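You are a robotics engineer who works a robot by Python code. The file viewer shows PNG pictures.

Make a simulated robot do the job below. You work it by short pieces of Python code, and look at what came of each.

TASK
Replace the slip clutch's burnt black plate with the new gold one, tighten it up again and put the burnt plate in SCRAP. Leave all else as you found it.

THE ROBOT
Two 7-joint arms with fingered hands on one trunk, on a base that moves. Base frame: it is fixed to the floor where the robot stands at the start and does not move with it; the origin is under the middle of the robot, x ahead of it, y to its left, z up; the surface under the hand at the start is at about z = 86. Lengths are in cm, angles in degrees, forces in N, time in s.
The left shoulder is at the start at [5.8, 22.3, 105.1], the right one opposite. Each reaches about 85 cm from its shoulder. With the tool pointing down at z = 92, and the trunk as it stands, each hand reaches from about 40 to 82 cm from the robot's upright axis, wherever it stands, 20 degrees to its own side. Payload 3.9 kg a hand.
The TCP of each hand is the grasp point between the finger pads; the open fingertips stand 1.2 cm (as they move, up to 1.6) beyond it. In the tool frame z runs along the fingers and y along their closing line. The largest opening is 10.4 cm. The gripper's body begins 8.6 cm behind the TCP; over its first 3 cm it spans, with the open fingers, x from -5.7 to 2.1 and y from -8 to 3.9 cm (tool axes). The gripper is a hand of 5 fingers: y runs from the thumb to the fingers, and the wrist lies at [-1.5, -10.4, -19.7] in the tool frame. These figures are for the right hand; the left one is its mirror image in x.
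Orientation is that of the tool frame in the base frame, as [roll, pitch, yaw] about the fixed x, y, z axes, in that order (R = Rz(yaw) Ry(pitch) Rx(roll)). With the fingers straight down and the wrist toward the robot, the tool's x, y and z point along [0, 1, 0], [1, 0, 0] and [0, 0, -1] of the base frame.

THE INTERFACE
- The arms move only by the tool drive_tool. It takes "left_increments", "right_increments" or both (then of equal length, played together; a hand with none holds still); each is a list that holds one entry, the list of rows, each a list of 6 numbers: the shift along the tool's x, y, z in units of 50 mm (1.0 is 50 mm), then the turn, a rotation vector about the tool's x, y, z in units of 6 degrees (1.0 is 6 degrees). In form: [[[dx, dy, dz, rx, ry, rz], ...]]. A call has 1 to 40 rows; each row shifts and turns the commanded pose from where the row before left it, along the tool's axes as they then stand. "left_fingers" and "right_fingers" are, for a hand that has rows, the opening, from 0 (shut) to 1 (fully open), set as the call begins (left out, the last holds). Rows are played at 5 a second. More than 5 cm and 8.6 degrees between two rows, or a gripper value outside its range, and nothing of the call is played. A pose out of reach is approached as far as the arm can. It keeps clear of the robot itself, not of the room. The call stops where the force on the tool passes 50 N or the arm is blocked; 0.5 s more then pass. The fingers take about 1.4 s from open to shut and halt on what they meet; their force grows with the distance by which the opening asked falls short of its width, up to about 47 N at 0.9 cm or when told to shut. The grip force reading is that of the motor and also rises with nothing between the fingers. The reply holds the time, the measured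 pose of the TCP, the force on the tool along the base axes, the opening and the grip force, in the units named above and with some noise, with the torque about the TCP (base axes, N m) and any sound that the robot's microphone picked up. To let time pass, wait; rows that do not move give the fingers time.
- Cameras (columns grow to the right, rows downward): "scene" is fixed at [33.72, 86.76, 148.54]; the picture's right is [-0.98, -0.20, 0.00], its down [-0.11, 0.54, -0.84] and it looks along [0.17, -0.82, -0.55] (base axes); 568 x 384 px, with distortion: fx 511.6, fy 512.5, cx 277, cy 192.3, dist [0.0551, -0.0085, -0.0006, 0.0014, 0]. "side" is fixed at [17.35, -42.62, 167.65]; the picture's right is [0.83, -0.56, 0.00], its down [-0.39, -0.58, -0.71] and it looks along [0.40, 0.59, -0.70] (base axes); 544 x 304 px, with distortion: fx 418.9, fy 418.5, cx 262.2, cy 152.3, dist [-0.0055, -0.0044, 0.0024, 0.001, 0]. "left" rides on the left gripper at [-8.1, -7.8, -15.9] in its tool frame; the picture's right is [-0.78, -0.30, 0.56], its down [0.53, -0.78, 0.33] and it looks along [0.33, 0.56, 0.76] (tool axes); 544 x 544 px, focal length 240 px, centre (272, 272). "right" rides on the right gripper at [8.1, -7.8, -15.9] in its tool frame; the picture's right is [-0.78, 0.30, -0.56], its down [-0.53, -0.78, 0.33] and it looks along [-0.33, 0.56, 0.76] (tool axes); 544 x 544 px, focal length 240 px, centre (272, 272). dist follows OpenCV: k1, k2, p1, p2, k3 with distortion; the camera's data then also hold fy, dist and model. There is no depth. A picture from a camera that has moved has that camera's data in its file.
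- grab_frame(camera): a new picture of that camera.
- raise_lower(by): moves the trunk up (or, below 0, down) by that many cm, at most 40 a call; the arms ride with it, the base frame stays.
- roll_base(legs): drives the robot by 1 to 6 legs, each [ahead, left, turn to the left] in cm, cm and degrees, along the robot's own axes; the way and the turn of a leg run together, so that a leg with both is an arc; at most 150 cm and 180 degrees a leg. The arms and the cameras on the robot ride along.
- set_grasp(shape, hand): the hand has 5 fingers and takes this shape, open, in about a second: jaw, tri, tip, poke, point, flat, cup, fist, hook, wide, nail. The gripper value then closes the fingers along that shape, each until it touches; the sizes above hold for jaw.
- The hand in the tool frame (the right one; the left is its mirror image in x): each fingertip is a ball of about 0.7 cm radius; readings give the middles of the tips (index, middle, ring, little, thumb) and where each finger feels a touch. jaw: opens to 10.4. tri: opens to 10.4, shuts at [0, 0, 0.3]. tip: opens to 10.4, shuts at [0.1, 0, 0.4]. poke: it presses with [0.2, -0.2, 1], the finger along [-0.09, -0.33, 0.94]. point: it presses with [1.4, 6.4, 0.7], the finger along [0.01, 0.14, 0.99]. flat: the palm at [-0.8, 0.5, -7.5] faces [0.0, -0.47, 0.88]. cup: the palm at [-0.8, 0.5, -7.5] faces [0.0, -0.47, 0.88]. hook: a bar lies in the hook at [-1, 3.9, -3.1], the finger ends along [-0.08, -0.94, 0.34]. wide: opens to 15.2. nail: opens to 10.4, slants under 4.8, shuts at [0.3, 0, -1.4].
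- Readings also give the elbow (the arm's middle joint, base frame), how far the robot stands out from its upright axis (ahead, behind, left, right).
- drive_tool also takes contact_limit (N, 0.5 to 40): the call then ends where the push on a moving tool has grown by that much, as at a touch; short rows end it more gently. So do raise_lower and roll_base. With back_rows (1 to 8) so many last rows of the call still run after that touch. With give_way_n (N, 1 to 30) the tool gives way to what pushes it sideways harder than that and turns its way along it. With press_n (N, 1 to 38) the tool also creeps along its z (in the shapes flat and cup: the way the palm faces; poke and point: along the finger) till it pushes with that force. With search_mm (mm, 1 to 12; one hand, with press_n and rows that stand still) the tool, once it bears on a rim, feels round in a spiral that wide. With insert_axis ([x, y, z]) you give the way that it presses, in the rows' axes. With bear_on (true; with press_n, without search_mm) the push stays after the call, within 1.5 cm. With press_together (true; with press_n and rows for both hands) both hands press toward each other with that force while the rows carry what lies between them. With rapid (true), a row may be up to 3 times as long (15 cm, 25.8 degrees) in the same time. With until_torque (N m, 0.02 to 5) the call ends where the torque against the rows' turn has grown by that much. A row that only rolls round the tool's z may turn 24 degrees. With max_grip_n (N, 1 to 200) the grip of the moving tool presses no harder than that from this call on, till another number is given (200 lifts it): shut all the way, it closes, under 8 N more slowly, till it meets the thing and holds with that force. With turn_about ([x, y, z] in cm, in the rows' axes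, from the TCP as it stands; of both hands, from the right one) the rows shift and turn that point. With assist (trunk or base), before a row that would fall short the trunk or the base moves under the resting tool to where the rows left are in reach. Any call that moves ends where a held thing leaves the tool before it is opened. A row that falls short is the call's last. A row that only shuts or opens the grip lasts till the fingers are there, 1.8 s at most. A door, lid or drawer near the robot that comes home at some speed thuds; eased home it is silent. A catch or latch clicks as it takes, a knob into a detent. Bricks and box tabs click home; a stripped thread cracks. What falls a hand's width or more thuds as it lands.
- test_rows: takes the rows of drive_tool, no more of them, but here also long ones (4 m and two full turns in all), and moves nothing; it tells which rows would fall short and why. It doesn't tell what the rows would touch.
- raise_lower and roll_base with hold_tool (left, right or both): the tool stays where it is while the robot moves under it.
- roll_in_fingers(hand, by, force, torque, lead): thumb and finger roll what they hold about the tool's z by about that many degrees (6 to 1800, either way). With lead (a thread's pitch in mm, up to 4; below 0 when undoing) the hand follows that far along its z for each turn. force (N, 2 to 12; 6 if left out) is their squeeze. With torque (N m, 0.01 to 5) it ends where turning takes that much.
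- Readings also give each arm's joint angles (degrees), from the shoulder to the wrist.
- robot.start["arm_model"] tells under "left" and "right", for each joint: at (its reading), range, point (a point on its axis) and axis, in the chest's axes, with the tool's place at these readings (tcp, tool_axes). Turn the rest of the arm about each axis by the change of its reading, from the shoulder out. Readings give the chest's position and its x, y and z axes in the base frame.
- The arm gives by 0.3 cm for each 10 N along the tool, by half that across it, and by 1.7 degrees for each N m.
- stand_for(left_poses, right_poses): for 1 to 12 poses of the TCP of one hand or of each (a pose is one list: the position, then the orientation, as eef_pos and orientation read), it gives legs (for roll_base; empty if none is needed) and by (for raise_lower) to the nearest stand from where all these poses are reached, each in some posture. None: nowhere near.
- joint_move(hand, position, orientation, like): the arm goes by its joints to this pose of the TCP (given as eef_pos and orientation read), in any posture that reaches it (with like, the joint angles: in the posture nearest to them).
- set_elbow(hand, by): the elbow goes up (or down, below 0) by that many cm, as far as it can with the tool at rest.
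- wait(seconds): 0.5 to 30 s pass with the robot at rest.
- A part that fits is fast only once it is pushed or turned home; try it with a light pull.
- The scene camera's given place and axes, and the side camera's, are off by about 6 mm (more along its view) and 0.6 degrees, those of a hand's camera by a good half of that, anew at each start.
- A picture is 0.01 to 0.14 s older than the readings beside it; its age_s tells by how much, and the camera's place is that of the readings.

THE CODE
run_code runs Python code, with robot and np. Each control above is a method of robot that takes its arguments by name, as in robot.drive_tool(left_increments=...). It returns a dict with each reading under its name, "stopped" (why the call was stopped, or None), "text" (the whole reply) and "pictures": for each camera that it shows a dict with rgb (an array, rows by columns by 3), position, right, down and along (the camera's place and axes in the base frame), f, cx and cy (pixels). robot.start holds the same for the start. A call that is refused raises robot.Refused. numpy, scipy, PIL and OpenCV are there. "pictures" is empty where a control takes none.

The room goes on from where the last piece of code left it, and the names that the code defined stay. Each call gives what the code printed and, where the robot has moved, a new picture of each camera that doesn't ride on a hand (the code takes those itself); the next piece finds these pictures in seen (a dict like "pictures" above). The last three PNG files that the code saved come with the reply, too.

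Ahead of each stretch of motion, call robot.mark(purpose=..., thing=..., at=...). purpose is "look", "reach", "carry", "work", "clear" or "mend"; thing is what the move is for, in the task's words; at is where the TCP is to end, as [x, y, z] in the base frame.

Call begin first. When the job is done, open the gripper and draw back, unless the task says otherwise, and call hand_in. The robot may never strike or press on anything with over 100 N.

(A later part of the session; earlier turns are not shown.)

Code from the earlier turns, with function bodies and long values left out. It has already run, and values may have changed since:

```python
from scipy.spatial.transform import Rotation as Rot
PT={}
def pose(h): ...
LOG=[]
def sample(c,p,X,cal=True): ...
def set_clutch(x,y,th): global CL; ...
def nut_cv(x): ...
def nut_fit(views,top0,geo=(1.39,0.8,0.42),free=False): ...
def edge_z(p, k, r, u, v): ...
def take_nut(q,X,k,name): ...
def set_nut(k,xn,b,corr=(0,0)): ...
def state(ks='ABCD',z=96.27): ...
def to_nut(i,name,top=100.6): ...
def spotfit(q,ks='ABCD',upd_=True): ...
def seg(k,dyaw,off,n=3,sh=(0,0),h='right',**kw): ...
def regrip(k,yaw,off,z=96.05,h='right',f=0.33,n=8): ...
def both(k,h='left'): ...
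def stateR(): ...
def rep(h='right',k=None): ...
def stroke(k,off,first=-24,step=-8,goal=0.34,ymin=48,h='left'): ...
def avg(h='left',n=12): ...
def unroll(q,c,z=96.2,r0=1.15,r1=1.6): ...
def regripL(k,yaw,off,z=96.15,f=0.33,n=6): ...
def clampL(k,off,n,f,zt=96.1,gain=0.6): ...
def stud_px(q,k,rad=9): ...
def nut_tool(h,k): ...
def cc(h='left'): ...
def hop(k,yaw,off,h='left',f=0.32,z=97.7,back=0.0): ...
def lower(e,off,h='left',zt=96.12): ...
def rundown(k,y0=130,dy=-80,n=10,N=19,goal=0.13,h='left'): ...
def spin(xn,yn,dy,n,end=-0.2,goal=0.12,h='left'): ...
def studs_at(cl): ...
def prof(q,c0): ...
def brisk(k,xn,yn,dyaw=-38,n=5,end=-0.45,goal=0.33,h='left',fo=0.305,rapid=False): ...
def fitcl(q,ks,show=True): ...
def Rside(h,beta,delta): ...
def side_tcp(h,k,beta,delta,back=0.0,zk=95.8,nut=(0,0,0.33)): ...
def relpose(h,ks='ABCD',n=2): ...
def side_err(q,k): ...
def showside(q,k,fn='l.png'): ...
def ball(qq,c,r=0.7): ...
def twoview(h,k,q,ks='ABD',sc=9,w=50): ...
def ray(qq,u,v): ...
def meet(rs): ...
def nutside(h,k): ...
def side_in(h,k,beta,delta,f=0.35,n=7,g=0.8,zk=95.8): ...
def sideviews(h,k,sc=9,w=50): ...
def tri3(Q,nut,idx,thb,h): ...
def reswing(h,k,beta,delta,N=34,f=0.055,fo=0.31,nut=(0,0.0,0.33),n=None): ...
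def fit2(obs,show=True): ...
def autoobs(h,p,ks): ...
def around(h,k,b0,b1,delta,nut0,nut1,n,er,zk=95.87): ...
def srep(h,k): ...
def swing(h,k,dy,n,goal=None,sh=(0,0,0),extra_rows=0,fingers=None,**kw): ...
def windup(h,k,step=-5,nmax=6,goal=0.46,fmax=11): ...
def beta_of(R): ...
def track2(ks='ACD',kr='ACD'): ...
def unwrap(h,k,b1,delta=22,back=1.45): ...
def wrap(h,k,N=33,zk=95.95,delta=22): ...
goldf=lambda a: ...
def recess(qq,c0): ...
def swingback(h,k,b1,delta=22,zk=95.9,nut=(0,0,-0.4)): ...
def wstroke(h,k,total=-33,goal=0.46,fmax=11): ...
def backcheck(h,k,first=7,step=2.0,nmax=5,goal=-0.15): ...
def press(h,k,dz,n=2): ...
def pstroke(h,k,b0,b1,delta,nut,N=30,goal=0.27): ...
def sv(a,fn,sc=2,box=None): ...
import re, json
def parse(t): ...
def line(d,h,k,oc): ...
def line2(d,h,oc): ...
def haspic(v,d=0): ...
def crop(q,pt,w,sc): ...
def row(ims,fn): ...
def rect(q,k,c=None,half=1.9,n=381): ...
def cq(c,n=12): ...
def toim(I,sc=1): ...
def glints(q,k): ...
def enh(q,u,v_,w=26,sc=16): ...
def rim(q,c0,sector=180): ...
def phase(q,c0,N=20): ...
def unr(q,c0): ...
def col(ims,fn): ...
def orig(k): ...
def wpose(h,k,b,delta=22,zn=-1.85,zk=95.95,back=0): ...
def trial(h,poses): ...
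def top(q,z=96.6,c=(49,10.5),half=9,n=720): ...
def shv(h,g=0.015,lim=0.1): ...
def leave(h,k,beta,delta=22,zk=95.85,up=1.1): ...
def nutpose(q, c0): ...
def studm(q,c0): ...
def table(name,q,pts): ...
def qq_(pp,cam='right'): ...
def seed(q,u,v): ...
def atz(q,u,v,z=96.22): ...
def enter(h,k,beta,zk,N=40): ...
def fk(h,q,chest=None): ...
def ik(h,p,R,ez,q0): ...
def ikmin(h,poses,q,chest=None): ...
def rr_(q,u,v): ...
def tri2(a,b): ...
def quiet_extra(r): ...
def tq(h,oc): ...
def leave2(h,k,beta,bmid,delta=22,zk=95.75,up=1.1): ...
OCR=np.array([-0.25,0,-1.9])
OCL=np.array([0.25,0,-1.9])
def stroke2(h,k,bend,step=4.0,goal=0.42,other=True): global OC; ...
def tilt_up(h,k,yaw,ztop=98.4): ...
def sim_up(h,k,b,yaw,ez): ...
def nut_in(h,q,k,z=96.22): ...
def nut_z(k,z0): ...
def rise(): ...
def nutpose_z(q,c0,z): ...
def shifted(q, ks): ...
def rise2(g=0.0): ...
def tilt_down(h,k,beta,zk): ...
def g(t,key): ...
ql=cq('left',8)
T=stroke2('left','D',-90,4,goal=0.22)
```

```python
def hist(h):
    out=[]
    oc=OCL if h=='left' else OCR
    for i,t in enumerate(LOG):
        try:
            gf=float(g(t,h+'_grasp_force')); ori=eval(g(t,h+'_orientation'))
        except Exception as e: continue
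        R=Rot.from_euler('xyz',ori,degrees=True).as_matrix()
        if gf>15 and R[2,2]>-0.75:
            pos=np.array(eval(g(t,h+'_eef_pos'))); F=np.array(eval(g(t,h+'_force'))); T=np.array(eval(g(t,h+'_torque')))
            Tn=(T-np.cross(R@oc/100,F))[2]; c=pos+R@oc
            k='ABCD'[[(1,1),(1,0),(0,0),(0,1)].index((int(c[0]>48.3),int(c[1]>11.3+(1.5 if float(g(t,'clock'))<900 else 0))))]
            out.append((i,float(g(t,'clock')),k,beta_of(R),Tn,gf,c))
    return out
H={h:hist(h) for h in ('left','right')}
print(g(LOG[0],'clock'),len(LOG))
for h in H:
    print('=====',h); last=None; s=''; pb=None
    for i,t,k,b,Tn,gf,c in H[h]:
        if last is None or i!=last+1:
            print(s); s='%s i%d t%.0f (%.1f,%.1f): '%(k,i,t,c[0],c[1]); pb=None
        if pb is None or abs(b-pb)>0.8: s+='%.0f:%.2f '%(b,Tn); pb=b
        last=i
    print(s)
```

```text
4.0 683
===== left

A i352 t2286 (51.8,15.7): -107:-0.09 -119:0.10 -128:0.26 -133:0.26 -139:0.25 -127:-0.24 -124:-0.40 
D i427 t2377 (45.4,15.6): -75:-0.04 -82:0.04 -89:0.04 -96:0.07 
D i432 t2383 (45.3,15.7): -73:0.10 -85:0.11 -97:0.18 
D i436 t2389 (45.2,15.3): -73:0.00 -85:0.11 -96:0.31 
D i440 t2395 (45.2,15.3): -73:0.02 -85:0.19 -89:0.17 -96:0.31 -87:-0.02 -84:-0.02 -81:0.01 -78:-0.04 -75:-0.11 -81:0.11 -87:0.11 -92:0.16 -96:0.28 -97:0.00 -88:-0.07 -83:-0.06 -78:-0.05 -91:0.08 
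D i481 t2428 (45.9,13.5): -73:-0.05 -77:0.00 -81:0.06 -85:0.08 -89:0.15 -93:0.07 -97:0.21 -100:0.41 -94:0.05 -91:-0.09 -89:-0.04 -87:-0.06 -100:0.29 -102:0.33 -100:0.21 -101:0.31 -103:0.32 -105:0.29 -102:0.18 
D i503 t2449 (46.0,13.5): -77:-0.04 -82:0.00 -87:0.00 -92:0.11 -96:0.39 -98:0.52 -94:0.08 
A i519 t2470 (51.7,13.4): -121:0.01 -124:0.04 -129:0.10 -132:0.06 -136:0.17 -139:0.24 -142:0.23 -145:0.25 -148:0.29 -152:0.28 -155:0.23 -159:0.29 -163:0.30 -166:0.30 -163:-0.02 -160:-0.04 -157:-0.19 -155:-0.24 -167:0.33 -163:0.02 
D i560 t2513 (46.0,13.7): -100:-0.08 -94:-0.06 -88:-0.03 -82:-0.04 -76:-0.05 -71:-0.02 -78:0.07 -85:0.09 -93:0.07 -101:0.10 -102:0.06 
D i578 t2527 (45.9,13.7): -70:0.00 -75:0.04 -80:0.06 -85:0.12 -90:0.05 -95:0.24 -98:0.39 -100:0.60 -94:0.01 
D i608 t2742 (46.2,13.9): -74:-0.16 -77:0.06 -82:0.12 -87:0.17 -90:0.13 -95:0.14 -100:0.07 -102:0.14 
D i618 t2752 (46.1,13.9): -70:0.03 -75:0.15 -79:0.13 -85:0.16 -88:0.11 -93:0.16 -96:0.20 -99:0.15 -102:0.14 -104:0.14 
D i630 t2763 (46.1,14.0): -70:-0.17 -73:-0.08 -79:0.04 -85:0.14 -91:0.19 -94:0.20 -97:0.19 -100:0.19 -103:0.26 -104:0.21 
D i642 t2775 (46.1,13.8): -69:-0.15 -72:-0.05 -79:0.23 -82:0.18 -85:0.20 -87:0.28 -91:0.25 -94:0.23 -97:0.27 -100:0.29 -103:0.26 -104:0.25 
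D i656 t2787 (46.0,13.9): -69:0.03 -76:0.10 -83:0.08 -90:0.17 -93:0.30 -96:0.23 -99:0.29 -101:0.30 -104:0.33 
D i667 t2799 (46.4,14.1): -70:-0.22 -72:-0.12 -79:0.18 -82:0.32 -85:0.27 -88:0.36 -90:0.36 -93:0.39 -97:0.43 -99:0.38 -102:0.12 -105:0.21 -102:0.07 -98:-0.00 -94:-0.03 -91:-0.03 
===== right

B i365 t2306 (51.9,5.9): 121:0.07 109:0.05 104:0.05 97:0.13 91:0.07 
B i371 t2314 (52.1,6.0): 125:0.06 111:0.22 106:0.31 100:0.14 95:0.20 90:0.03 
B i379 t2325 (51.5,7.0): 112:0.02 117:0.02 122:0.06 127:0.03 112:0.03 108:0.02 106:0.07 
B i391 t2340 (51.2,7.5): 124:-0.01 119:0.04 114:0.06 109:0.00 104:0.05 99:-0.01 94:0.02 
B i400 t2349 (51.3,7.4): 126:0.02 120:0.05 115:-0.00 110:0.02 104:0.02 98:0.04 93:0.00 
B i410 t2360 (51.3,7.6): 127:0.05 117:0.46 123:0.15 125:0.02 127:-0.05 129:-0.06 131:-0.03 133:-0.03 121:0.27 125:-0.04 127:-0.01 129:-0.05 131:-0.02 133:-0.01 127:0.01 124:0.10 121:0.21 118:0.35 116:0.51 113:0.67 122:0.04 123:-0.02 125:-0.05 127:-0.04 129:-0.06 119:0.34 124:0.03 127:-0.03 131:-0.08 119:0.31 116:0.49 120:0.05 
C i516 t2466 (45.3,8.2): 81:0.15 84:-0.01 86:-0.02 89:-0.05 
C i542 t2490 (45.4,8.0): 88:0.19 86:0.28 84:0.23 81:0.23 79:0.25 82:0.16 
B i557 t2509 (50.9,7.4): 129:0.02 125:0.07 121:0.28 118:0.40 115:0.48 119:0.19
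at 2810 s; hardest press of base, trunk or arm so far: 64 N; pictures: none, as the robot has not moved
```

```python
for i,t in enumerate(LOG[:352]):
    for h in ('left','right'):
        try:
            gf=float(g(t,h+'_grasp_force')); ori=eval(g(t,h+'_orientation'))
        except Exception as e: continue
        R=Rot.from_euler('xyz',ori,degrees=True).as_matrix()
        pos=np.array(eval(g(t,h+'_eef_pos'))); F=np.array(eval(g(t,h+'_force'))); T=np.array(eval(g(t,h+'_torque')))
        ex=[l for l in t.split('\n') if re.search('rolled|strokes|stopped|torque of|slip',l)]
        if (gf>12 and pos[2]<98 and pos[2]>94) or (ex and 'rolled' in t and np.linalg.norm(pos[:2]-CL[:2])<8 and pos[2]<98):
            print(i,g(t,'clock'),h,np.round(pos,1).tolist(),np.round(ori).tolist(),'Tz %.2f'%T[2],'g',gf,'F',F.tolist(),ex)
```

```text
[175.0, -0.0, 120.0] Tz -0.17 g 15.8 F [-2.6, -1.2, -0.5] []
93 811.7 right [44.3, 14.6, 96.2] [175.0, -0.0, 119.0] Tz -0.24 g 29.9 F [-1.4, -3.5, 0.7] []
94 813.2 right [44.4, 14.5, 96.3] [175.0, 0.0, 140.0] Tz -0.31 g 29.9 F [-2.1, -3.0, 0.0] []
95 815.0 right [44.3, 15.1, 96.4] [175.0, 0.0, 158.0] Tz 0.04 g 37.1 F [-0.3, 3.6, 0.1] ['stopped in row 5 (right hand): the held thing left the tool; the commanded pose is now the measured one']
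99 823.4 right [46.1, 13.9, 96.2] [177.0, 0.0, 75.0] Tz -0.02 g 32.5 F [-5.5, -1.0, 0.3] []
100 824.9 right [46.2, 13.7, 96.2] [177.0, 0.0, 96.0] Tz -0.11 g 33.4 F [-4.5, -1.5, 0.0] []
101 826.3 right [46.8, 13.7, 96.1] [177.0, 0.0, 108.0] Tz -0.04 g 33.2 F [8.7, 6.5, -0.8] []
104 831.7 right [46.0, 13.9, 96.3] [177.0, 0.0, 85.0] Tz -0.05 g 15.2 F [-2.2, 1.0, 1.3] []
105 833.3 right [46.0, 13.8, 96.2] [177.0, 0.0, 119.0] Tz -0.07 g 14.5 F [-1.9, -0.2, -0.7] []
106 834.8 right [46.0, 13.7, 96.3] [177.0, 0.0, 151.0] Tz -0.07 g 12.8 F [0.8, -2.5, 0.9] []
112 908.9 right [46.0, 13.9, 96.2] [-179.0, 0.0, 136.0] Tz 0.00 g 0.1 F [0.3, -0.2, 0.1] ['fingers rolled: -370.0', 'strokes: 6']
113 973.7 right [46.0, 13.9, 96.4] [-179.0, 0.0, 136.0] Tz 0.02 g 0.1 F [0.2, -1.0, 0.3] ['fingers rolled: -360.0', 'strokes: 6']
114 1038.4 right [46.0, 13.9, 96.4] [-179.0, 1.0, 135.0] Tz 0.00 g 0.1 F [1.0, -0.2, 0.1] ['fingers rolled: -360.0', 'strokes: 6']
115 1090.8 right [46.2, 14.0, 96.9] [-179.0, 1.0, 135.0] Tz 0.01 g 9.3 F [-0.9, 0.5, -1.3] ['fingers rolled: -300.0', 'strokes: 5', 'stopped: it has come off its thread and is still held']
121 1168.3 right [51.7, 14.2, 96.4] [-180.0, 0.0, 133.0] Tz 0.01 g 0.0 F [-0.4, 1.3, -0.8] ['fingers rolled: -360.0', 'strokes: 6']
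122 1233.7 right [51.8, 14.4, 96.6] [180.0, 0.0, 133.0] Tz 0.02 g 0.1 F [-1.5, 0.2, 0.5] ['fingers rolled: -360.0', 'strokes: 6']
123 1298.7 right [51.6, 14.5, 96.7] [179.0, 0.0, 132.0] Tz -0.01 g 0.1 F [-0.4, 0.3, 0.4] ['fingers rolled: -360.0', 'strokes: 6']
124 1368.6 right [51.8, 14.4, 96.8] [180.0, 1.0, 132.0] Tz 0.01 g 0.1 F [0.1, 0.2, 0.4] ['fingers rolled: -420.0', 'strokes: 7']
125 1389.9 right [51.7, 14.3, 97.6] [180.0, 1.0, 132.0] Tz 0.02 g 8.8 F [-0.6, -0.4, -0.3] ['fingers rolled: -120.0', 'strokes: 2', 'stopped: it has come off its thread and is still held']
167 1490.5 right [49.2, 11.3, 94.2] [180.0, 0.0, 108.0] Tz 0.10 g 14.7 F [-1.4, 0.8, -1.9] []
168 1492.5 right [49.2, 11.4, 97.4] [180.0, 0.0, 107.0] Tz 0.00 g 15.2 F [-0.4, -0.6, -2.3] []
206 1599.6 right [48.9, 11.2, 97.6] [180.0, 0.0, 107.0] Tz 0.00 g 13.9 F [0.1, -0.6, -1.4] []
207 1600.8 right [49.4, 11.2, 97.3] [179.0, 3.0, 110.0] Tz -0.05 g 15.5 F [0.0, -0.7, -2.0] []
208 1602.8 right [49.2, 11.3, 95.8] [179.0, 3.0, 110.0] Tz -0.03 g 14.9 F [-0.2, 0.6, -1.4] []
250 1796.0 right [51.6, 14.2, 96.0] [180.0, 0.0, 65.0] Tz -0.03 g 0.1 F [-0.5, 0.6, -0.1] ['fingers rolled: 1465.0', 'strokes: 33']
253 1822.9 right [51.6, 14.4, 96.3] [180.0, 0.0, 105.0] Tz -0.02 g 0.0 F [-0.8, -0.1, 1.1] ['fingers rolled: -358.0', 'strokes: 12']
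259 1884.3 right [46.6, 8.0, 96.3] [180.0, 0.0, 105.0] Tz 0.03 g 0.1 F [-0.4, -0.9, 0.0] ['fingers rolled: 1019.0', 'strokes: 24']
260 1911.7 right [46.4, 8.0, 96.1] [180.0, 0.0, 62.0] Tz 0.01 g 0.1 F [0.8, 0.6, 0.9] ['fingers rolled: 174.0', 'strokes: 6', 'stopped: the twist at the wrist rose to the torque asked for']
266 1975.9 right [46.3, 13.8, 96.2] [180.0, 0.0, 105.0] Tz -0.02 g 0.0 F [0.4, -0.7, -0.3] ['fingers rolled: 1019.0', 'strokes: 25']
267 2012.8 right [46.2, 13.6, 96.0] [-180.0, 0.0, 107.0] Tz 0.04 g 0.1 F [0.1, -0.4, 1.1] ['fingers rolled: 207.0', 'strokes: 7', 'stopped: the twist at the wrist rose to the torque asked for']
273 2079.9 right [52.0, 8.7, 96.5] [-180.0, 0.0, 105.0] Tz -0.06 g 0.1 F [0.2, -0.1, -0.7] ['fingers rolled: 1021.0', 'strokes: 26']
275 2107.6 right [52.2, 8.6, 96.1] [180.0, 0.0, 56.0] Tz 0.02 g 0.1 F [0.5, 0.3, 1.0] ['fingers rolled: 109.0', 'strokes: 4', 'stopped: the twist at the wrist rose to the torque asked for']
278 2147.0 right [51.8, 14.0, 96.1] [-180.0, 0.0, 68.0] Tz 0.00 g 0.1 F [-0.1, -0.5, 0.0] ['fingers rolled: 300.0', 'strokes: 9', 'stopped: the twist at the wrist rose to the torque asked for']
283 2154.5 right [51.7, 14.4, 96.2] [-180.0, 0.0, 128.0] Tz 0.00 g 29.6 F [-1.0, -0.6, -0.2] []
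287 2164.9 right [51.3, 14.4, 96.3] [-179.0, -0.0, 130.0] Tz 0.02 g 21.1 F [-3.9, -1.4, -0.2] []
288 2166.1 right [51.3, 14.6, 96.2] [-180.0, -0.0, 114.0] Tz 0.10 g 20.7 F [-5.5, -0.4, 0.3] []
289 2167.0 right [51.3, 14.5, 96.2] [-180.0, 0.0, 103.0] Tz 0.20 g 20.7 F [-3.7, -0.5, -0.3] []
290 2168.1 right [51.5, 14.6, 96.4] [-180.0, -0.0, 94.0] Tz 0.09 g 21.1 F [-1.5, 5.4, -0.4] []
292 2173.3 right [51.6, 14.3, 96.0] [-179.0, -0.0, 128.0] Tz 0.01 g 24.1 F [-4.5, -3.2, -0.4] []
293 2174.5 right [51.5, 14.3, 96.0] [-180.0, -0.0, 113.0] Tz 0.20 g 24.0 F [-2.9, 4.4, 0.9] []
294 2175.3 right [51.6, 14.2, 96.2] [-180.0, -0.0, 106.0] Tz 0.26 g 24.4 F [-2.0, 5.0, 0.4] []
295 2176.0 right [51.6, 14.2, 96.1] [-180.0, -0.0, 99.0] Tz 0.28 g 24.0 F [-3.1, 3.5, -0.1] []
296 2176.9 right [51.6, 13.8, 96.1] [-180.0, 0.0, 91.0] Tz 0.17 g 24.2 F [-4.7, -1.8, -0.6] []
298 2183.2 right [51.6, 14.2, 96.1] [-180.0, 0.0, 122.0] Tz 0.04 g 31.1 F [-5.3, -1.8, -0.3] []
299 2184.4 right [51.6, 14.2, 96.2] [-180.0, 0.0, 106.0] Tz 0.14 g 31.2 F [-2.4, -3.0, -1.3] []
300 2185.1 right [51.6, 14.0, 96.1] [-180.0, 0.0, 102.0] Tz 0.22 g 30.7 F [-2.7, -3.4, -1.2] []
301 2186.0 right [51.6, 14.1, 96.1] [-180.0, -0.0, 97.0] Tz 0.26 g 31.2 F [-0.9, -1.1, 0.0] []
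306 2198.1 left [46.2, 8.2, 96.1] [-180.0, -0.0, 118.0] Tz -0.01 g 25.5 F [-1.7, -1.6, 0.5] []
307 2199.8 left [46.2, 8.6, 95.9] [180.0, -0.0, 95.0] Tz 0.24 g 26.3 F [-4.9, 4.4, 0.8] []
308 2200.6 left [46.2, 8.6, 95.9] [180.0, -0.0, 87.0] Tz 0.21 g 25.6 F [-2.9, 4.7, 0.1] []
309 2201.3 left [46.2, 8.6, 95.9] [180.0, -0.0, 87.0] Tz 0.26 g 26.1 F [-2.7, 4.0, 1.0] []
310 2202.0 left [46.2, 8.6, 95.9] [180.0, -0.0, 87.0] Tz 0.22 g 25.9 F [-2.1, 4.0, 0.3] []
311 2202.7 left [46.3, 8.8, 96.0] [180.0, -0.0, 87.0] Tz 0.07 g 26.0 F [-0.8, 8.1, 0.4] []
313 2207.7 left [46.3, 8.0, 96.1] [-180.0, -0.0, 118.0] Tz 0.01 g 27.9 F [-3.3, -1.2, -0.1] []
314 2209.3 left [46.2, 7.9, 96.0] [-180.0, -1.0, 78.0] Tz 0.15 g 28.0 F [-3.3, -1.0, -0.2] []
317 2215.9 left [46.4, 7.9, 96.0] [180.0, -0.0, 124.0] Tz 0.02 g 30.4 F [-0.2, 0.6, 0.9] []
318 2217.4 left [46.2, 8.1, 96.0] [180.0, -0.0, 86.0] Tz 0.31 g 29.8 F [-2.7, -6.3, -0.1] []
322 2225.8 left [51.8, 8.6, 96.0] [180.0, -0.0, 124.0] Tz 0.05 g 31.5 F [-1.5, -0.2, 0.8] []
323 2227.3 left [52.0, 8.7, 96.1] [-180.0, -0.0, 83.0] Tz 0.03 g 31.4 F [-3.0, -2.8, 0.2] []
326 2233.3 left [52.0, 8.5, 96.0] [-180.0, -0.0, 130.0] Tz -0.07 g 19.0 F [-1.3, -1.1, 0.2] []
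327 2234.7 left [51.8, 8.8, 96.0] [-180.0, -1.0, 108.0] Tz 0.23 g 18.8 F [-2.1, -1.5, -0.1] ['stopped in row 5 (left hand): the torque grew by the amount asked; the commanded pose is now the measured one']
330 2239.6 left [51.8, 8.6, 96.1] [180.0, -1.0, 123.0] Tz -0.01 g 30.8 F [-2.7, -2.2, -0.5] []
331 2241.1 left [52.0, 8.6, 96.1] [-180.0, -0.0, 86.0] Tz 0.30 g 31.5 F [-3.4, -5.3, -0.3] []
333 2244.5 left [51.9, 8.7, 96.2] [-180.0, -0.0, 85.0] Tz -0.02 g 13.4 F [-0.6, 0.4, 0.0] []
334 2245.8 left [51.8, 8.8, 96.2] [-180.0, -1.0, 100.0] Tz -0.04 g 13.6 F [-1.0, -0.6, -0.2] []
336 2248.9 left [51.8, 8.6, 96.1] [-180.0, -1.0, 100.0] Tz 0.01 g 20.5 F [-1.9, 2.3, -0.4] []
337 2250.8 left [51.8, 8.6, 96.1] [180.0, -1.0, 127.0] Tz 0.00 g 20.3 F [-3.6, 1.7, 1.2] []
338 2253.5 left [52.0, 8.6, 96.0] [-179.0, -0.0, 53.0] Tz 0.18 g 20.7 F [-3.6, 2.3, -0.5] ['stopped in row 10 (left hand): the torque grew by the amount asked; the commanded pose is now the measured one']
341 2259.6 left [51.8, 8.5, 96.0] [-180.0, -1.0, 122.0] Tz 0.02 g 34.3 F [-2.6, -0.6, 0.6] []
342 2261.3 left [51.9, 8.8, 96.0] [-179.0, -1.0, 86.0] Tz 0.18 g 34.5 F [-6.1, -10.1, -0.2] []
345 2266.5 left [51.7, 8.7, 96.1] [-180.0, -1.0, 126.0] Tz -0.02 g 32.7 F [-1.8, -4.2, 0.2] []
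at 2810 s; hardest press of base, trunk or arm so far: 64 N; pictures: none, as the robot has not moved
```

```python
def show(i0,i1,allh=False):
  for i in range(i0,i1):
    t=LOG[i]
    for h in ('left','right'):
        try:
            gf=float(g(t,h+'_grasp_force')); ori=eval(g(t,h+'_orientation'))
        except Exception as e: continue
        pos=np.array(eval(g(t,h+'_eef_pos'))); F=np.array(eval(g(t,h+'_force'))); T=np.array(eval(g(t,h+'_torque')))
        ex=[l[:70] for l in t.split('\n') if re.search('rolled|stopped|torque of|slip',l)]
        if (gf>12 and pos[2]<98 and pos[2]>94 and not(allh and h=='right')) or (ex and 'rolled' in t and np.linalg.norm(pos[:2]-CL[:2])<8 and pos[2]<98 and not(allh and h=='right')):
            print(i,g(t,'clock'),h[0],np.round(pos,1).tolist(),np.round(ori).astype(int).tolist(),'Tz %.2f'%T[2],'g',gf,'F',F.tolist(),ex or '')
show(0,96)
print('....')
show(455,481,True); print('...'); show(586,608,True)
```

```text
3 77.0 r [44.0, 10.7, 96.3] [179, 0, 106] Tz 0.00 g 0.0 F [0.7, 0.2, -0.4] ['fingers rolled: -360.0']
5 80.4 r [45.1, 11.0, 96.1] [-180, 0, 105] Tz -0.03 g 19.6 F [1.1, -0.1, -0.5] 
6 81.8 r [44.9, 11.3, 96.0] [180, 0, 120] Tz -0.08 g 20.4 F [0.2, 2.3, -0.6] 
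7 83.4 r [44.5, 11.4, 96.0] [180, 0, 156] Tz -0.19 g 20.0 F [-5.6, 4.4, 0.6] 
11 91.7 r [45.0, 10.9, 96.0] [180, 0, 76] Tz -0.06 g 40.0 F [-1.2, -0.7, 1.1] 
12 93.1 r [44.8, 11.2, 96.1] [-180, 0, 100] Tz -0.11 g 40.0 F [-5.6, 1.9, -0.2] 
13 94.2 r [45.0, 11.4, 96.2] [-180, 0, 114] Tz 0.01 g 12.6 F [0.8, 4.9, 4.2] ['stopped in row 4 (right hand): the held thing left the tool; the comma']
16 105.1 r [44.9, 10.0, 96.1] [180, 0, 75] Tz 0.00 g 15.4 F [1.1, -0.3, 0.2] 
17 106.5 r [45.1, 9.6, 96.2] [-180, 0, 99] Tz -0.31 g 22.0 F [3.1, -4.4, 0.0] 
18 107.6 r [44.8, 10.2, 96.1] [-180, 0, 112] Tz -0.04 g 27.5 F [-0.6, 6.1, -0.1] 
21 114.6 r [50.6, 15.6, 96.3] [-180, 0, 108] Tz -0.02 g 23.7 F [-0.2, -0.9, 0.1] 
22 116.4 r [51.3, 15.7, 96.4] [180, 0, 142] Tz -0.06 g 23.8 F [12.4, 4.1, 2.9] 
26 123.2 r [44.8, 15.6, 96.0] [-180, 0, 150] Tz -0.25 g 19.8 F [0.3, -3.1, 0.9] 
27 124.4 r [44.5, 15.8, 96.1] [-180, 0, 159] Tz -0.27 g 26.6 F [-6.2, -0.7, 0.4] 
30 130.6 r [44.8, 15.8, 96.2] [-180, 0, 120] Tz 0.01 g 24.5 F [-0.8, 2.0, -0.2] 
31 131.9 r [45.0, 15.6, 96.2] [-180, 0, 142] Tz -0.12 g 27.3 F [-2.7, -1.6, 1.2] 
32 133.1 r [45.0, 15.5, 96.3] [-180, 0, 156] Tz -0.35 g 26.6 F [-2.9, -3.7, 1.2] 
33 134.6 r [45.0, 16.4, 96.4] [180, 0, 164] Tz -0.08 g 38.5 F [1.8, 11.0, 1.3] ['stopped in row 3 (right hand): the held thing left the tool; the comma']
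37 142.8 r [50.4, 9.7, 96.1] [180, 0, 106] Tz 0.03 g 17.5 F [-2.5, -0.8, 0.4] 
38 143.5 r [50.4, 9.7, 96.1] [180, 0, 106] Tz 0.00 g 31.1 F [-2.6, 0.0, 0.0] 
39 145.6 r [50.5, 9.5, 96.1] [-180, 0, 141] Tz -0.36 g 26.2 F [1.4, -2.9, -0.1] 
40 147.1 r [50.4, 9.6, 96.1] [-180, 0, 151] Tz -0.24 g 27.3 F [-1.7, -2.9, -0.5] 
43 153.5 r [50.4, 9.6, 95.9] [-180, 0, 85] Tz 0.03 g 26.6 F [-1.1, 1.4, 0.4] 
44 155.5 r [50.4, 9.5, 96.1] [-180, 0, 117] Tz -0.05 g 35.0 F [-1.6, -0.5, 0.5] 
45 156.9 r [50.5, 9.6, 96.0] [-180, 0, 146] Tz -0.02 g 12.9 F [4.2, -0.5, 0.4] 
50 232.8 r [50.4, 9.7, 96.2] [180, 0, 108] Tz -0.02 g 0.0 F [-0.2, -0.8, 0.0] ['fingers rolled: -360.0']
51 298.6 r [50.6, 9.7, 96.5] [-179, 0, 128] Tz 0.00 g 0.0 F [0.4, -0.7, -1.3] ['fingers rolled: -380.0']
52 364.6 r [50.4, 9.7, 96.4] [-179, 1, 128] Tz 0.03 g 0.1 F [0.5, -0.2, -0.1] ['fingers rolled: -360.0']
53 428.4 r [50.4, 9.7, 97.1] [-180, 0, 128] Tz -0.03 g 9.4 F [-0.5, -0.6, -0.8] ['fingers rolled: -360.0', 'stopped: it has come off its thread and is still held']
59 502.8 r [44.9, 9.0, 96.1] [-179, 0, 140] Tz -0.01 g 0.1 F [0.9, -0.3, -0.6] ['fingers rolled: -370.0']
60 565.5 r [44.7, 8.9, 96.4] [-180, 1, 140] Tz 0.01 g 0.1 F [0.2, -0.6, 0.2] ['fingers rolled: -360.0']
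61 630.2 r [44.9, 9.1, 96.6] [-179, 1, 139] Tz -0.01 g 0.1 F [0.0, -0.2, -0.7] ['fingers rolled: -360.0']
62 698.0 r [45.0, 9.0, 96.6] [-180, 0, 138] Tz 0.00 g 0.1 F [-0.1, 0.0, 0.4] ['fingers rolled: -360.0']
63 719.4 r [45.0, 9.0, 97.2] [-180, 1, 139] Tz 0.00 g 9.3 F [0.0, -0.2, -0.5] ['fingers rolled: -120.0', 'stopped: it has come off its thread and is still held']
69 765.3 r [47.9, 15.9, 97.0] [180, -1, 143] Tz 0.03 g 3.9 F [-0.4, 0.5, 0.1] ['fingers rolled: -121.0', 'stopped: it has come off its thread and is still held']
73 773.9 r [49.8, 15.3, 96.2] [180, 0, 80] Tz -0.01 g 28.9 F [-1.9, 0.0, -0.1] 
74 775.8 r [49.8, 15.1, 96.1] [180, 0, 115] Tz -0.38 g 29.9 F [0.0, -4.2, 0.1] 
78 783.0 r [49.6, 15.3, 95.2] [-180, 0, 80] Tz -0.01 g 33.3 F [-2.0, -1.0, -10.3] 
81 789.5 r [49.7, 15.4, 96.3] [176, 0, 84] Tz 0.01 g 35.6 F [-3.1, 0.0, 0.3] 
82 791.5 r [49.8, 15.2, 96.3] [175, 0, 116] Tz -0.05 g 36.5 F [-5.7, -1.8, -0.9] 
83 793.8 r [50.0, 15.2, 96.3] [176, 0, 150] Tz -0.04 g 12.9 F [-2.7, -3.3, -0.5] 
87 801.5 r [44.2, 14.9, 96.1] [175, 0, 84] Tz 0.18 g 35.8 F [-1.9, 3.7, -1.0] 
88 803.4 r [43.9, 14.7, 96.2] [176, 0, 116] Tz 0.04 g 33.7 F [-12.2, 1.9, -1.7] 
91 809.3 r [44.2, 14.7, 96.3] [175, 0, 88] Tz -0.04 g 15.2 F [-0.5, -0.3, 0.0] 
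92 811.0 r [44.4, 14.6, 96.2] [175, 0, 120] Tz -0.17 g 15.8 F [-2.6, -1.2, -0.5] 
93 811.7 r [44.3, 14.6, 96.2] [175, 0, 119] Tz -0.24 g 29.9 F [-1.4, -3.5, 0.7] 
94 813.2 r [44.4, 14.5, 96.3] [175, 0, 140] Tz -0.31 g 29.9 F [-2.1, -3.0, 0.0] 
95 815.0 r [44.3, 15.1, 96.4] [175, 0, 158] Tz 0.04 g 37.1 F [-0.3, 3.6, 0.1] ['stopped in row 5 (right hand): the held thing left the tool; the comma']
....
455 2405.1 l [45.9, 13.6, 96.0] [-179, 65, 100] Tz 0.00 g 29.8 F [3.4, 0.3, -1.0] 
456 2405.7 l [45.9, 13.6, 96.0] [-179, 65, 100] Tz 0.03 g 30.0 F [3.0, -0.3, -0.1] 
457 2406.4 l [45.9, 13.6, 96.0] [-179, 65, 100] Tz -0.01 g 30.1 F [1.5, 0.5, 0.2] 
458 2406.8 l [45.9, 13.6, 96.0] [-179, 65, 100] Tz -0.02 g 30.2 F [2.3, 0.2, -0.4] 
459 2407.5 l [45.9, 13.7, 96.0] [-179, 65, 100] Tz 0.00 g 29.9 F [0.8, 0.5, 0.7] 
460 2408.2 l [45.9, 13.6, 96.0] [-179, 65, 100] Tz 0.04 g 29.5 F [0.7, -0.7, 0.5] 
461 2408.9 l [45.9, 13.6, 96.0] [-179, 65, 100] Tz 0.05 g 30.1 F [1.3, 1.3, 0.1] 
462 2409.9 l [45.9, 13.7, 96.0] [-179, 65, 100] Tz 0.01 g 30.1 F [1.9, -0.7, -0.7] 
463 2410.5 l [45.9, 13.6, 96.0] [-179, 65, 100] Tz -0.04 g 30.0 F [0.1, -1.6, 0.3] 
464 2410.9 l [45.9, 13.6, 96.0] [-179, 65, 100] Tz -0.02 g 29.9 F [1.7, -2.0, -0.8] 
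465 2411.4 l [45.9, 13.6, 96.0] [-179, 65, 100] Tz -0.03 g 29.6 F [1.4, 0.6, 0.0] 
466 2412.3 l [45.9, 13.6, 96.0] [-179, 65, 100] Tz -0.02 g 29.6 F [2.1, 0.2, -0.7] 
467 2413.2 l [45.9, 13.6, 96.0] [-179, 65, 100] Tz -0.02 g 29.5 F [1.0, -0.1, 0.1] 
468 2414.7 l [46.0, 13.7, 95.9] [-180, 65, 94] Tz 0.08 g 30.4 F [1.7, 0.3, 1.7] 
469 2415.4 l [46.0, 13.7, 95.9] [-179, 66, 89] Tz 0.10 g 30.0 F [3.2, -0.3, 2.9] 
470 2416.2 l [46.0, 13.6, 95.8] [-180, 66, 84] Tz 0.25 g 29.7 F [1.7, 1.9, 0.6] 
471 2416.8 l [46.0, 13.6, 95.8] [-180, 66, 84] Tz 0.20 g 30.1 F [2.9, 0.6, 1.1] 
472 2417.7 l [45.8, 13.4, 96.0] [-179, 66, 84] Tz -0.05 g 30.3 F [1.7, -4.1, 2.0] 
473 2418.3 l [45.8, 13.4, 96.0] [-179, 66, 84] Tz -0.04 g 30.2 F [1.8, -4.2, 2.7] 
474 2419.0 l [45.8, 13.4, 96.0] [-179, 66, 84] Tz -0.02 g 30.3 F [1.3, -4.1, 2.5] 
475 2420.0 l [45.8, 13.2, 96.1] [-179, 65, 93] Tz -0.11 g 29.8 F [2.1, -5.4, 0.9] 
476 2420.7 l [45.8, 13.2, 96.0] [-179, 65, 98] Tz -0.09 g 30.0 F [2.1, -3.9, 0.7] 
477 2421.2 l [45.9, 13.2, 95.9] [-178, 65, 104] Tz -0.08 g 30.1 F [2.3, -2.7, 1.4] 
478 2422.4 l [45.9, 13.2, 95.9] [-179, 65, 90] Tz 0.04 g 29.9 F [2.1, -8.3, -0.9] 
...
586 2532.6 l [45.8, 11.8, 95.3] [-180, 67, 86] Tz 0.04 g 40.0 F [-1.4, 0.8, 0.6] 
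591 2562.6 l [46.1, 13.8, 96.4] [-180, -1, 111] Tz -0.01 g 0.1 F [-0.2, -0.4, -1.1] ['fingers rolled: -398.0']
593 2588.0 l [46.0, 13.9, 96.6] [180, -1, 111] Tz 0.01 g 0.2 F [1.3, 0.4, 0.3] ['fingers rolled: -402.0']
594 2634.9 l [46.0, 13.8, 97.4] [179, 0, -157] Tz 0.00 g 6.7 F [-0.1, -0.6, -0.9] ['fingers rolled: -630.0', 'stopped: it has come off its thread and is still held']
595 2636.1 l [46.0, 13.6, 97.4] [179, 0, -158] Tz 0.00 g 39.7 F [1.0, -3.5, 1.5] ['stopped in row 4 (left hand): the force on the tool changed by as much']
599 2667.3 l [46.2, 13.9, 96.5] [180, -1, 113] Tz -0.02 g 0.1 F [0.0, 0.1, -0.2] ['fingers rolled: 398.0']
601 2694.5 l [46.0, 13.9, 96.3] [180, -1, 113] Tz 0.02 g 0.0 F [-0.4, 0.0, 0.3] ['fingers rolled: 400.0']
603 2721.8 l [46.2, 14.0, 96.2] [180, -1, 113] Tz -0.02 g 0.1 F [0.2, -0.3, -0.3] ['fingers rolled: 395.0']
604 2734.8 l [46.2, 14.0, 96.2] [180, -1, 113] Tz 0.00 g 0.0 F [0.1, -0.3, -1.1] ['fingers rolled: 119.0', 'stopped: it turns too hard, or the strokes slip, at about 0.15 N m']
at 2810 s; hardest press of base, trunk or arm so far: 64 N; pictures: none, as the robot has not moved
```

```python
QD_before=ql
q1=cq('left',10); q2=cq('right',10); q3=cq('side',10); q4=cq('scene',10)
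ims=table('L',q1,{k:PT[k] for k in 'DCA'})
C3=np.array([CL[0],CL[1],93.0])
row([enh(crop(q1,C3,80,4)) if False else crop(q1,C3,80,4),crop(q2,C3,80,4)],'/tmp/a.png')
row([crop(q3,C3,40,8),crop(q4,C3,40,8)],'/tmp/b.png')
row(ims,'/tmp/c.png')
```

```text
L D c [46.08 13.92] r 1.29 k 1.02 cen -0.061 far 0.217 near -0.338 lat -0.08 area 0.281  d(far) 0.091  d(len) 0.221
L C c [45.19  8.16] r 1.39 k 1.37 cen -0.209 far 0.038 near -0.445 lat -0.01 area 0.242  d(far) 0.198  d(len) 0.216
L A c [51.71 12.89] r 1.37 k 1.39 cen -0.210 far 0.052 near -0.460 lat -0.01 area 0.252  d(far) 0.186  d(len) 0.193
at 2810 s; hardest press of base, trunk or arm so far: 64 N; pictures: a.png, b.png, c.png
```

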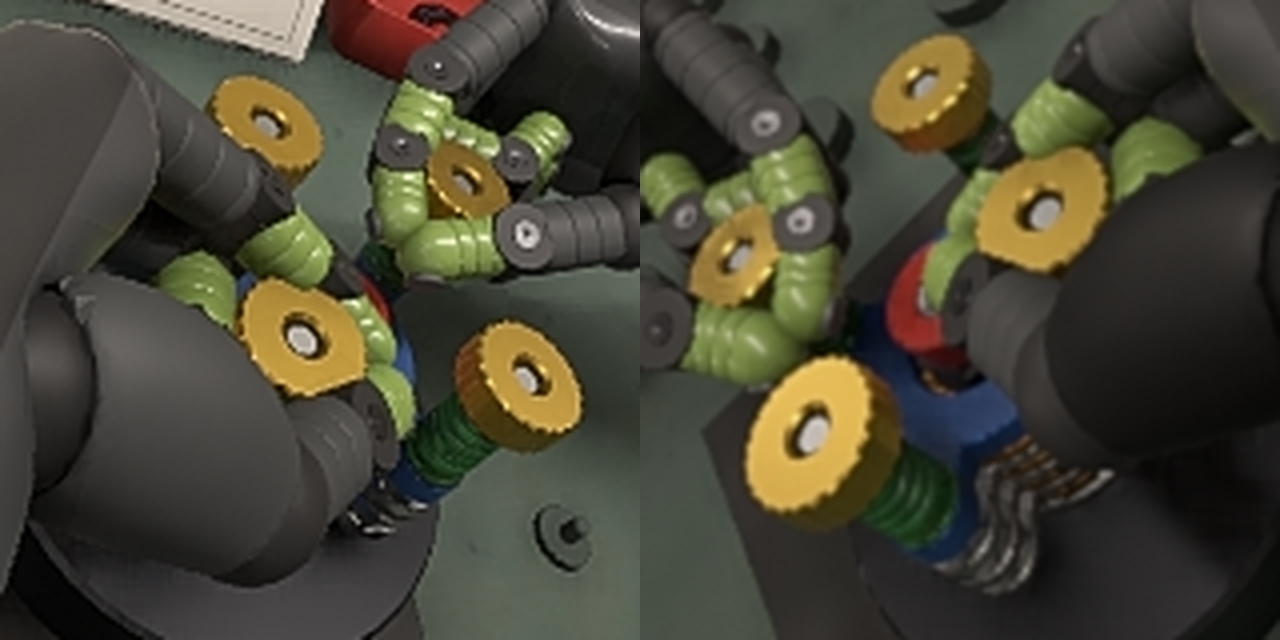

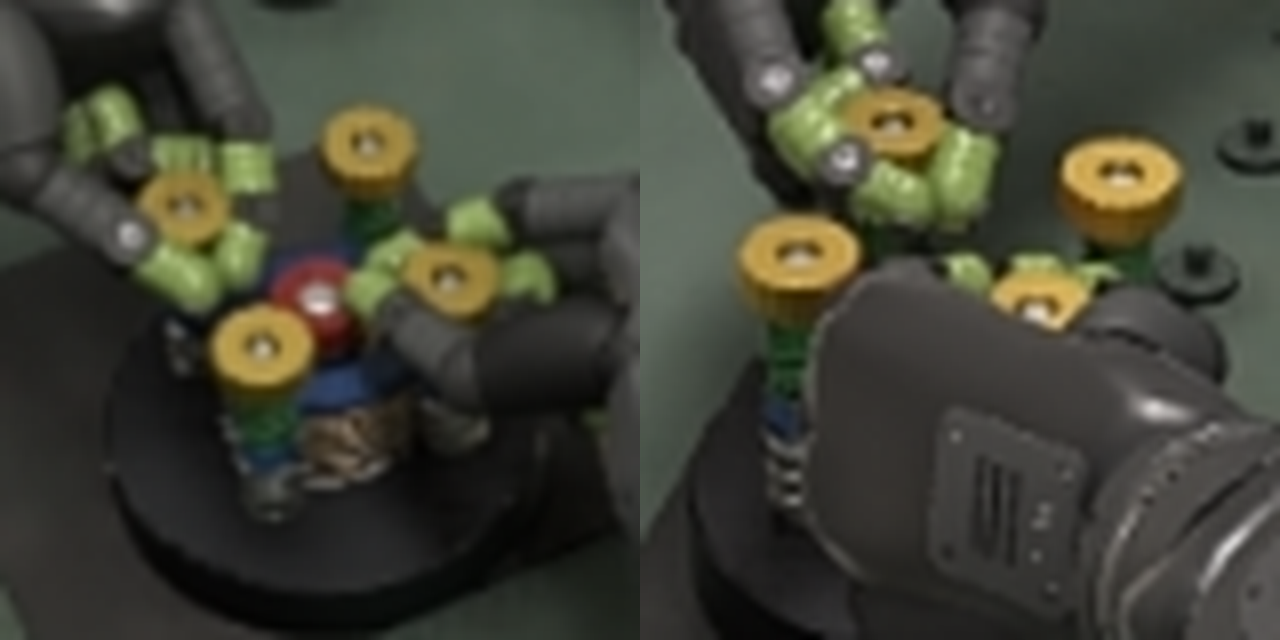

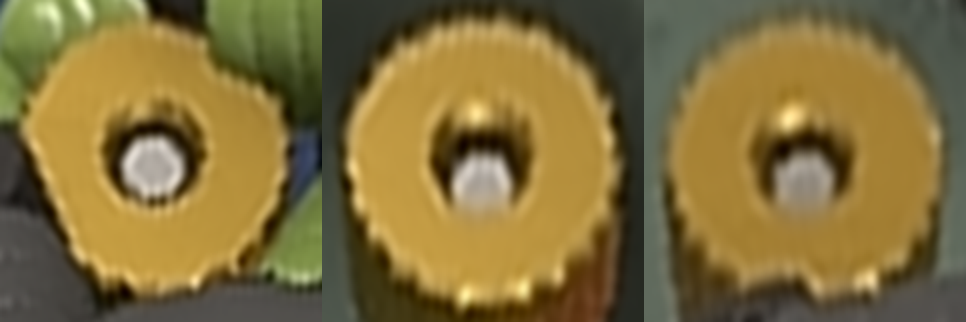

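```python
robot.mark(purpose='work', thing='clutch nut', at=[float(v) for v in np.round(pose('right')[0],1)])
OC=OCR
print(srep('right','B'))
T=stroke2('right','B',131,4,goal=0.2)
```

```text
>> beta 119.1 Tnut -0.01 Ftool [ 0.5 -2.   2.3] g 39.9 tips [0.29, 0.32, -0.03] [0.22, -0.92, 0.04] touch [[0.15, 1.24, -1.39], [-0.68, 0.3, -3.26], -, -, [0.18, -1.24, -1.51]] nut [-0.21 -0.3  -2.25]
(np.float64(-0.011966215893451468), array([ 0.48477997, -2.0474331 ,  2.26781967]))
  B b 122.9 T -0.08 F [ 1.1 -2.1  0.9] g 40 elbow 117 J5 -130 | other T -0.06  
  B b 126.8 T -0.08 F [ 1.3 -2.4  1.6] g 40 elbow 117 J5 -133 | other T -0.07  
  B b 131.2 T -0.14 F [ 1.1 -0.7  1.2] g 28 elbow 117 J5 -136 | other T -0.05
at 2813 s; hardest press of base, trunk or arm so far: 64 N; pictures: scene, side
```

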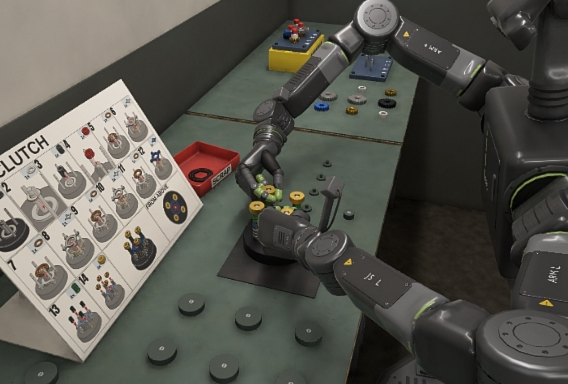

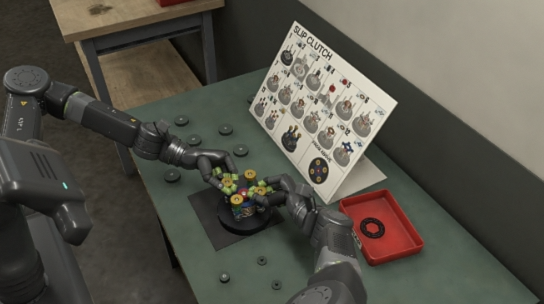

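```python
robot.mark(purpose='work', thing='clutch nut', at=[45.8,12.2,95.1])
OC=OCL
KD=[]
def snapD():
    a=cq('left',6); b=cq('right',6); KD.append((beta_of(pose('left')[1]),tq('left',OCL),a,b))
    print('   phase L',phase(a,PT['D']),'R',phase(b,PT['D']),'A',phase(a,PT['A'])[1],'C',phase(a,PT['C'])[1])
snapD()
for b in (-95,-99,-103):
    T=stroke2('left','D',b,5,goal=0.34); snapD()
    if T>0.3: break
row([toim(rect(k[2],'D',phase(k[2],PT['D'])[0])) for k in KD],'/tmp/a.png')
row([toim(rect(k[3],'D',phase(k[3],PT['D'])[0])) for k in KD],'/tmp/b.png')
```

```text
phase L (array([46.03, 13.83]), np.float64(17.3), np.float64(0.008), 161) R (array([46.12, 14.32]), np.float64(6.6), np.float64(0.009), 96) A 7.0 C 16.3
  D b -95.2 T 0.03 F [ 0.2 -2.8  0.7] g 40 elbow 111 J5 27 | other T -0.07  
   phase L (array([46.04, 13.92]), np.float64(10.0), np.float64(0.014), 159) R (array([46.14, 14.33]), np.float64(1.9), np.float64(0.007), 96) A 0.9 C 3.0
  D b -99.1 T 0.01 F [ 0.2 -4.2 -0.7] g 40 elbow 113 J5 25 | other T -0.11  
   phase L (array([46.05, 13.82]), np.float64(9.8), np.float64(0.012), 164) R (array([46.26, 14.42]), np.float64(16.7), np.float64(0.017), 101) A 12.3 C 17.4
  D b -102.9 T 0.14 F [ 0.2 -1.5 -0.5] g 40 elbow 113 J5 24 | other T -0.02  
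   phase L (array([46.06, 14.02]), np.float64(7.8), np.float64(0.003), 165) R (array([46.29, 14.39]), np.float64(15.5), np.float64(0.015), 104) A 13.6 C 11.0
at 2816 s; hardest press of base, trunk or arm so far: 64 N; pictures: scene, side, a.png, b.png
```

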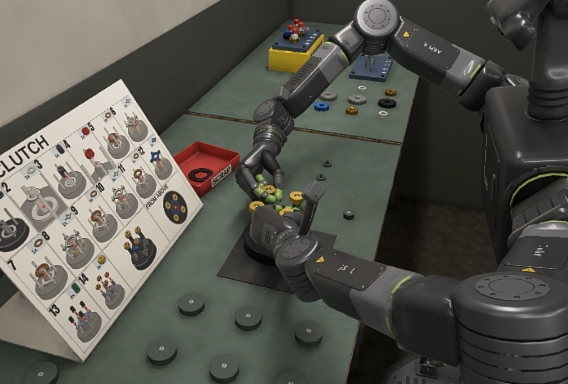

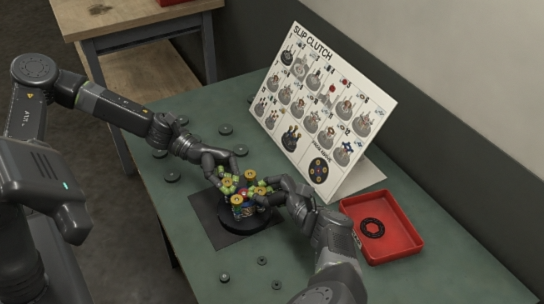

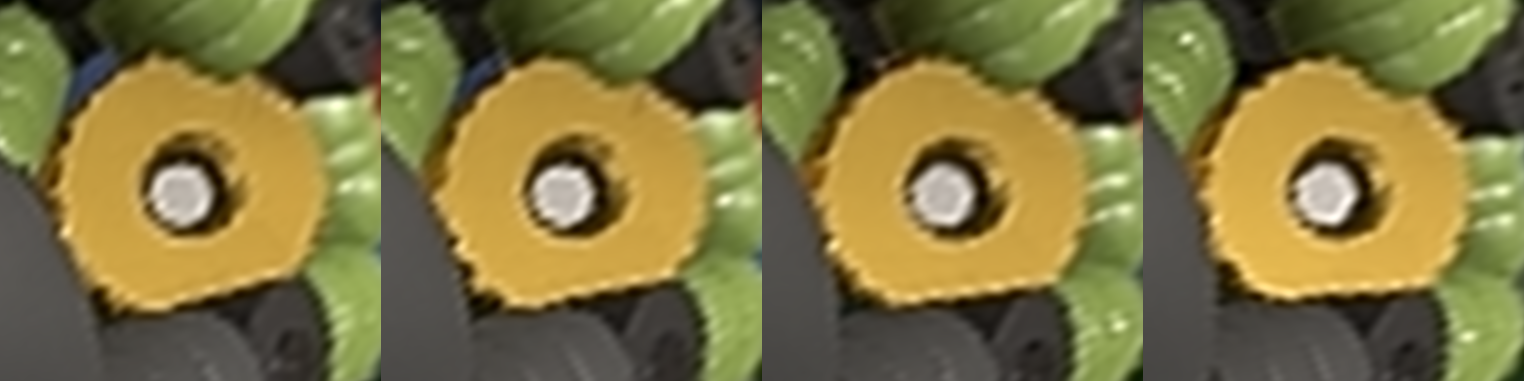

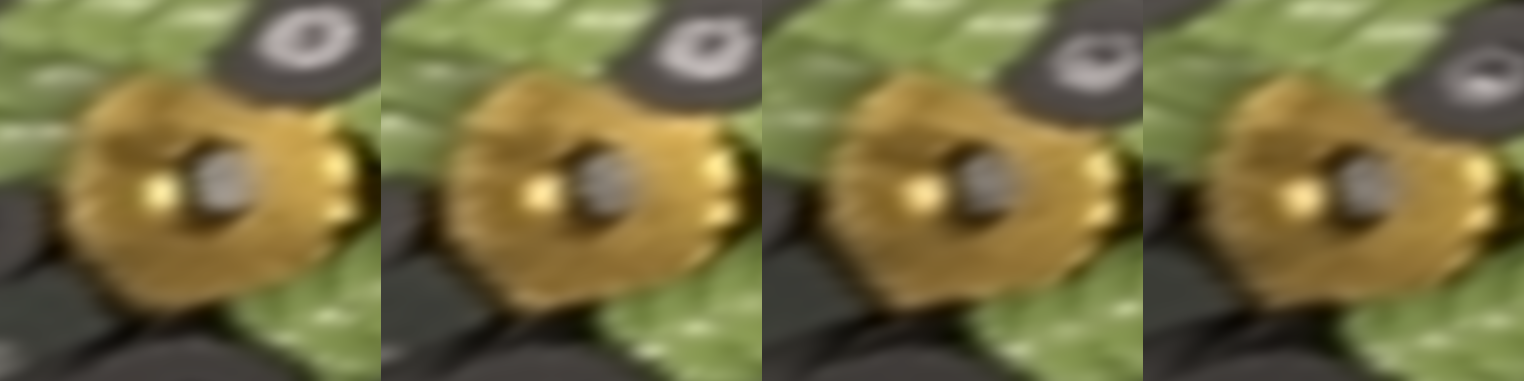

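```python
from PIL import Image
def strip(q,c,a0,a1,r0=1.05,r1=1.65,z=96.2):
    t=np.radians(np.linspace(a0,a1,int((a1-a0)*6))); rr=np.linspace(r0,r1,70)
    X=np.stack([c[0]+np.outer(rr,np.cos(t)),c[1]+np.outer(rr,np.sin(t)),np.full((len(rr),len(t)),z)],-1)
    return sample(None,q,X,False)
def stud_c(q,c0):
    return studm(q,c0)
rowsR=[];rowsL=[]
for b,T,a,r_ in KD:
    cR=phase(r_,PT['D'])[0]; cL=phase(a,PT['D'])[0]
    s=strip(r_,cR,200,340); rowsR.append(s); rowsL.append(strip(a,cL,20,170))
    gmax=s[...,1].max(0); pk=[i for i in range(3,len(gmax)-3) if gmax[i]==gmax[max(0,i-30):i+30].max() and gmax[i]>150]
    print(round(b,1),round(T,2),cR,[round(200+i/6,1) for i in pk],[int(gmax[i]) for i in pk])
Image.fromarray(np.clip(np.vstack(rowsR),0,255).astype(np.uint8)).save('/tmp/a.png')
Image.fromarray(np.clip(np.vstack(rowsL),0,255).astype(np.uint8)).save('/tmp/b.png')
D3=np.array([46.15,14.2,96.2])
row([crop(k[3],D3,24,8) for k in KD],'/tmp/c.png')
```

```text
-90.5 -0.05 [46.12 14.32] [210.3, 220.3, 261.2, 279.5, 297.8, 306.8, 328.5] [152, 155, 205, 227, 198, 173, 171]
-95.2 0.03 [46.14 14.33] [213.3, 260.3, 279.7, 295.5, 321.0] [164, 212, 232, 194, 179]
-99.1 0.01 [46.26 14.42] [200.8, 261.0, 280.0, 300.2, 312.7] [168, 203, 213, 162, 160]
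-102.9 0.14 [46.29 14.39] [259.0, 278.2] [198, 219]
at 2816 s; hardest press of base, trunk or arm so far: 64 N; pictures: a.png, b.png, c.png
```

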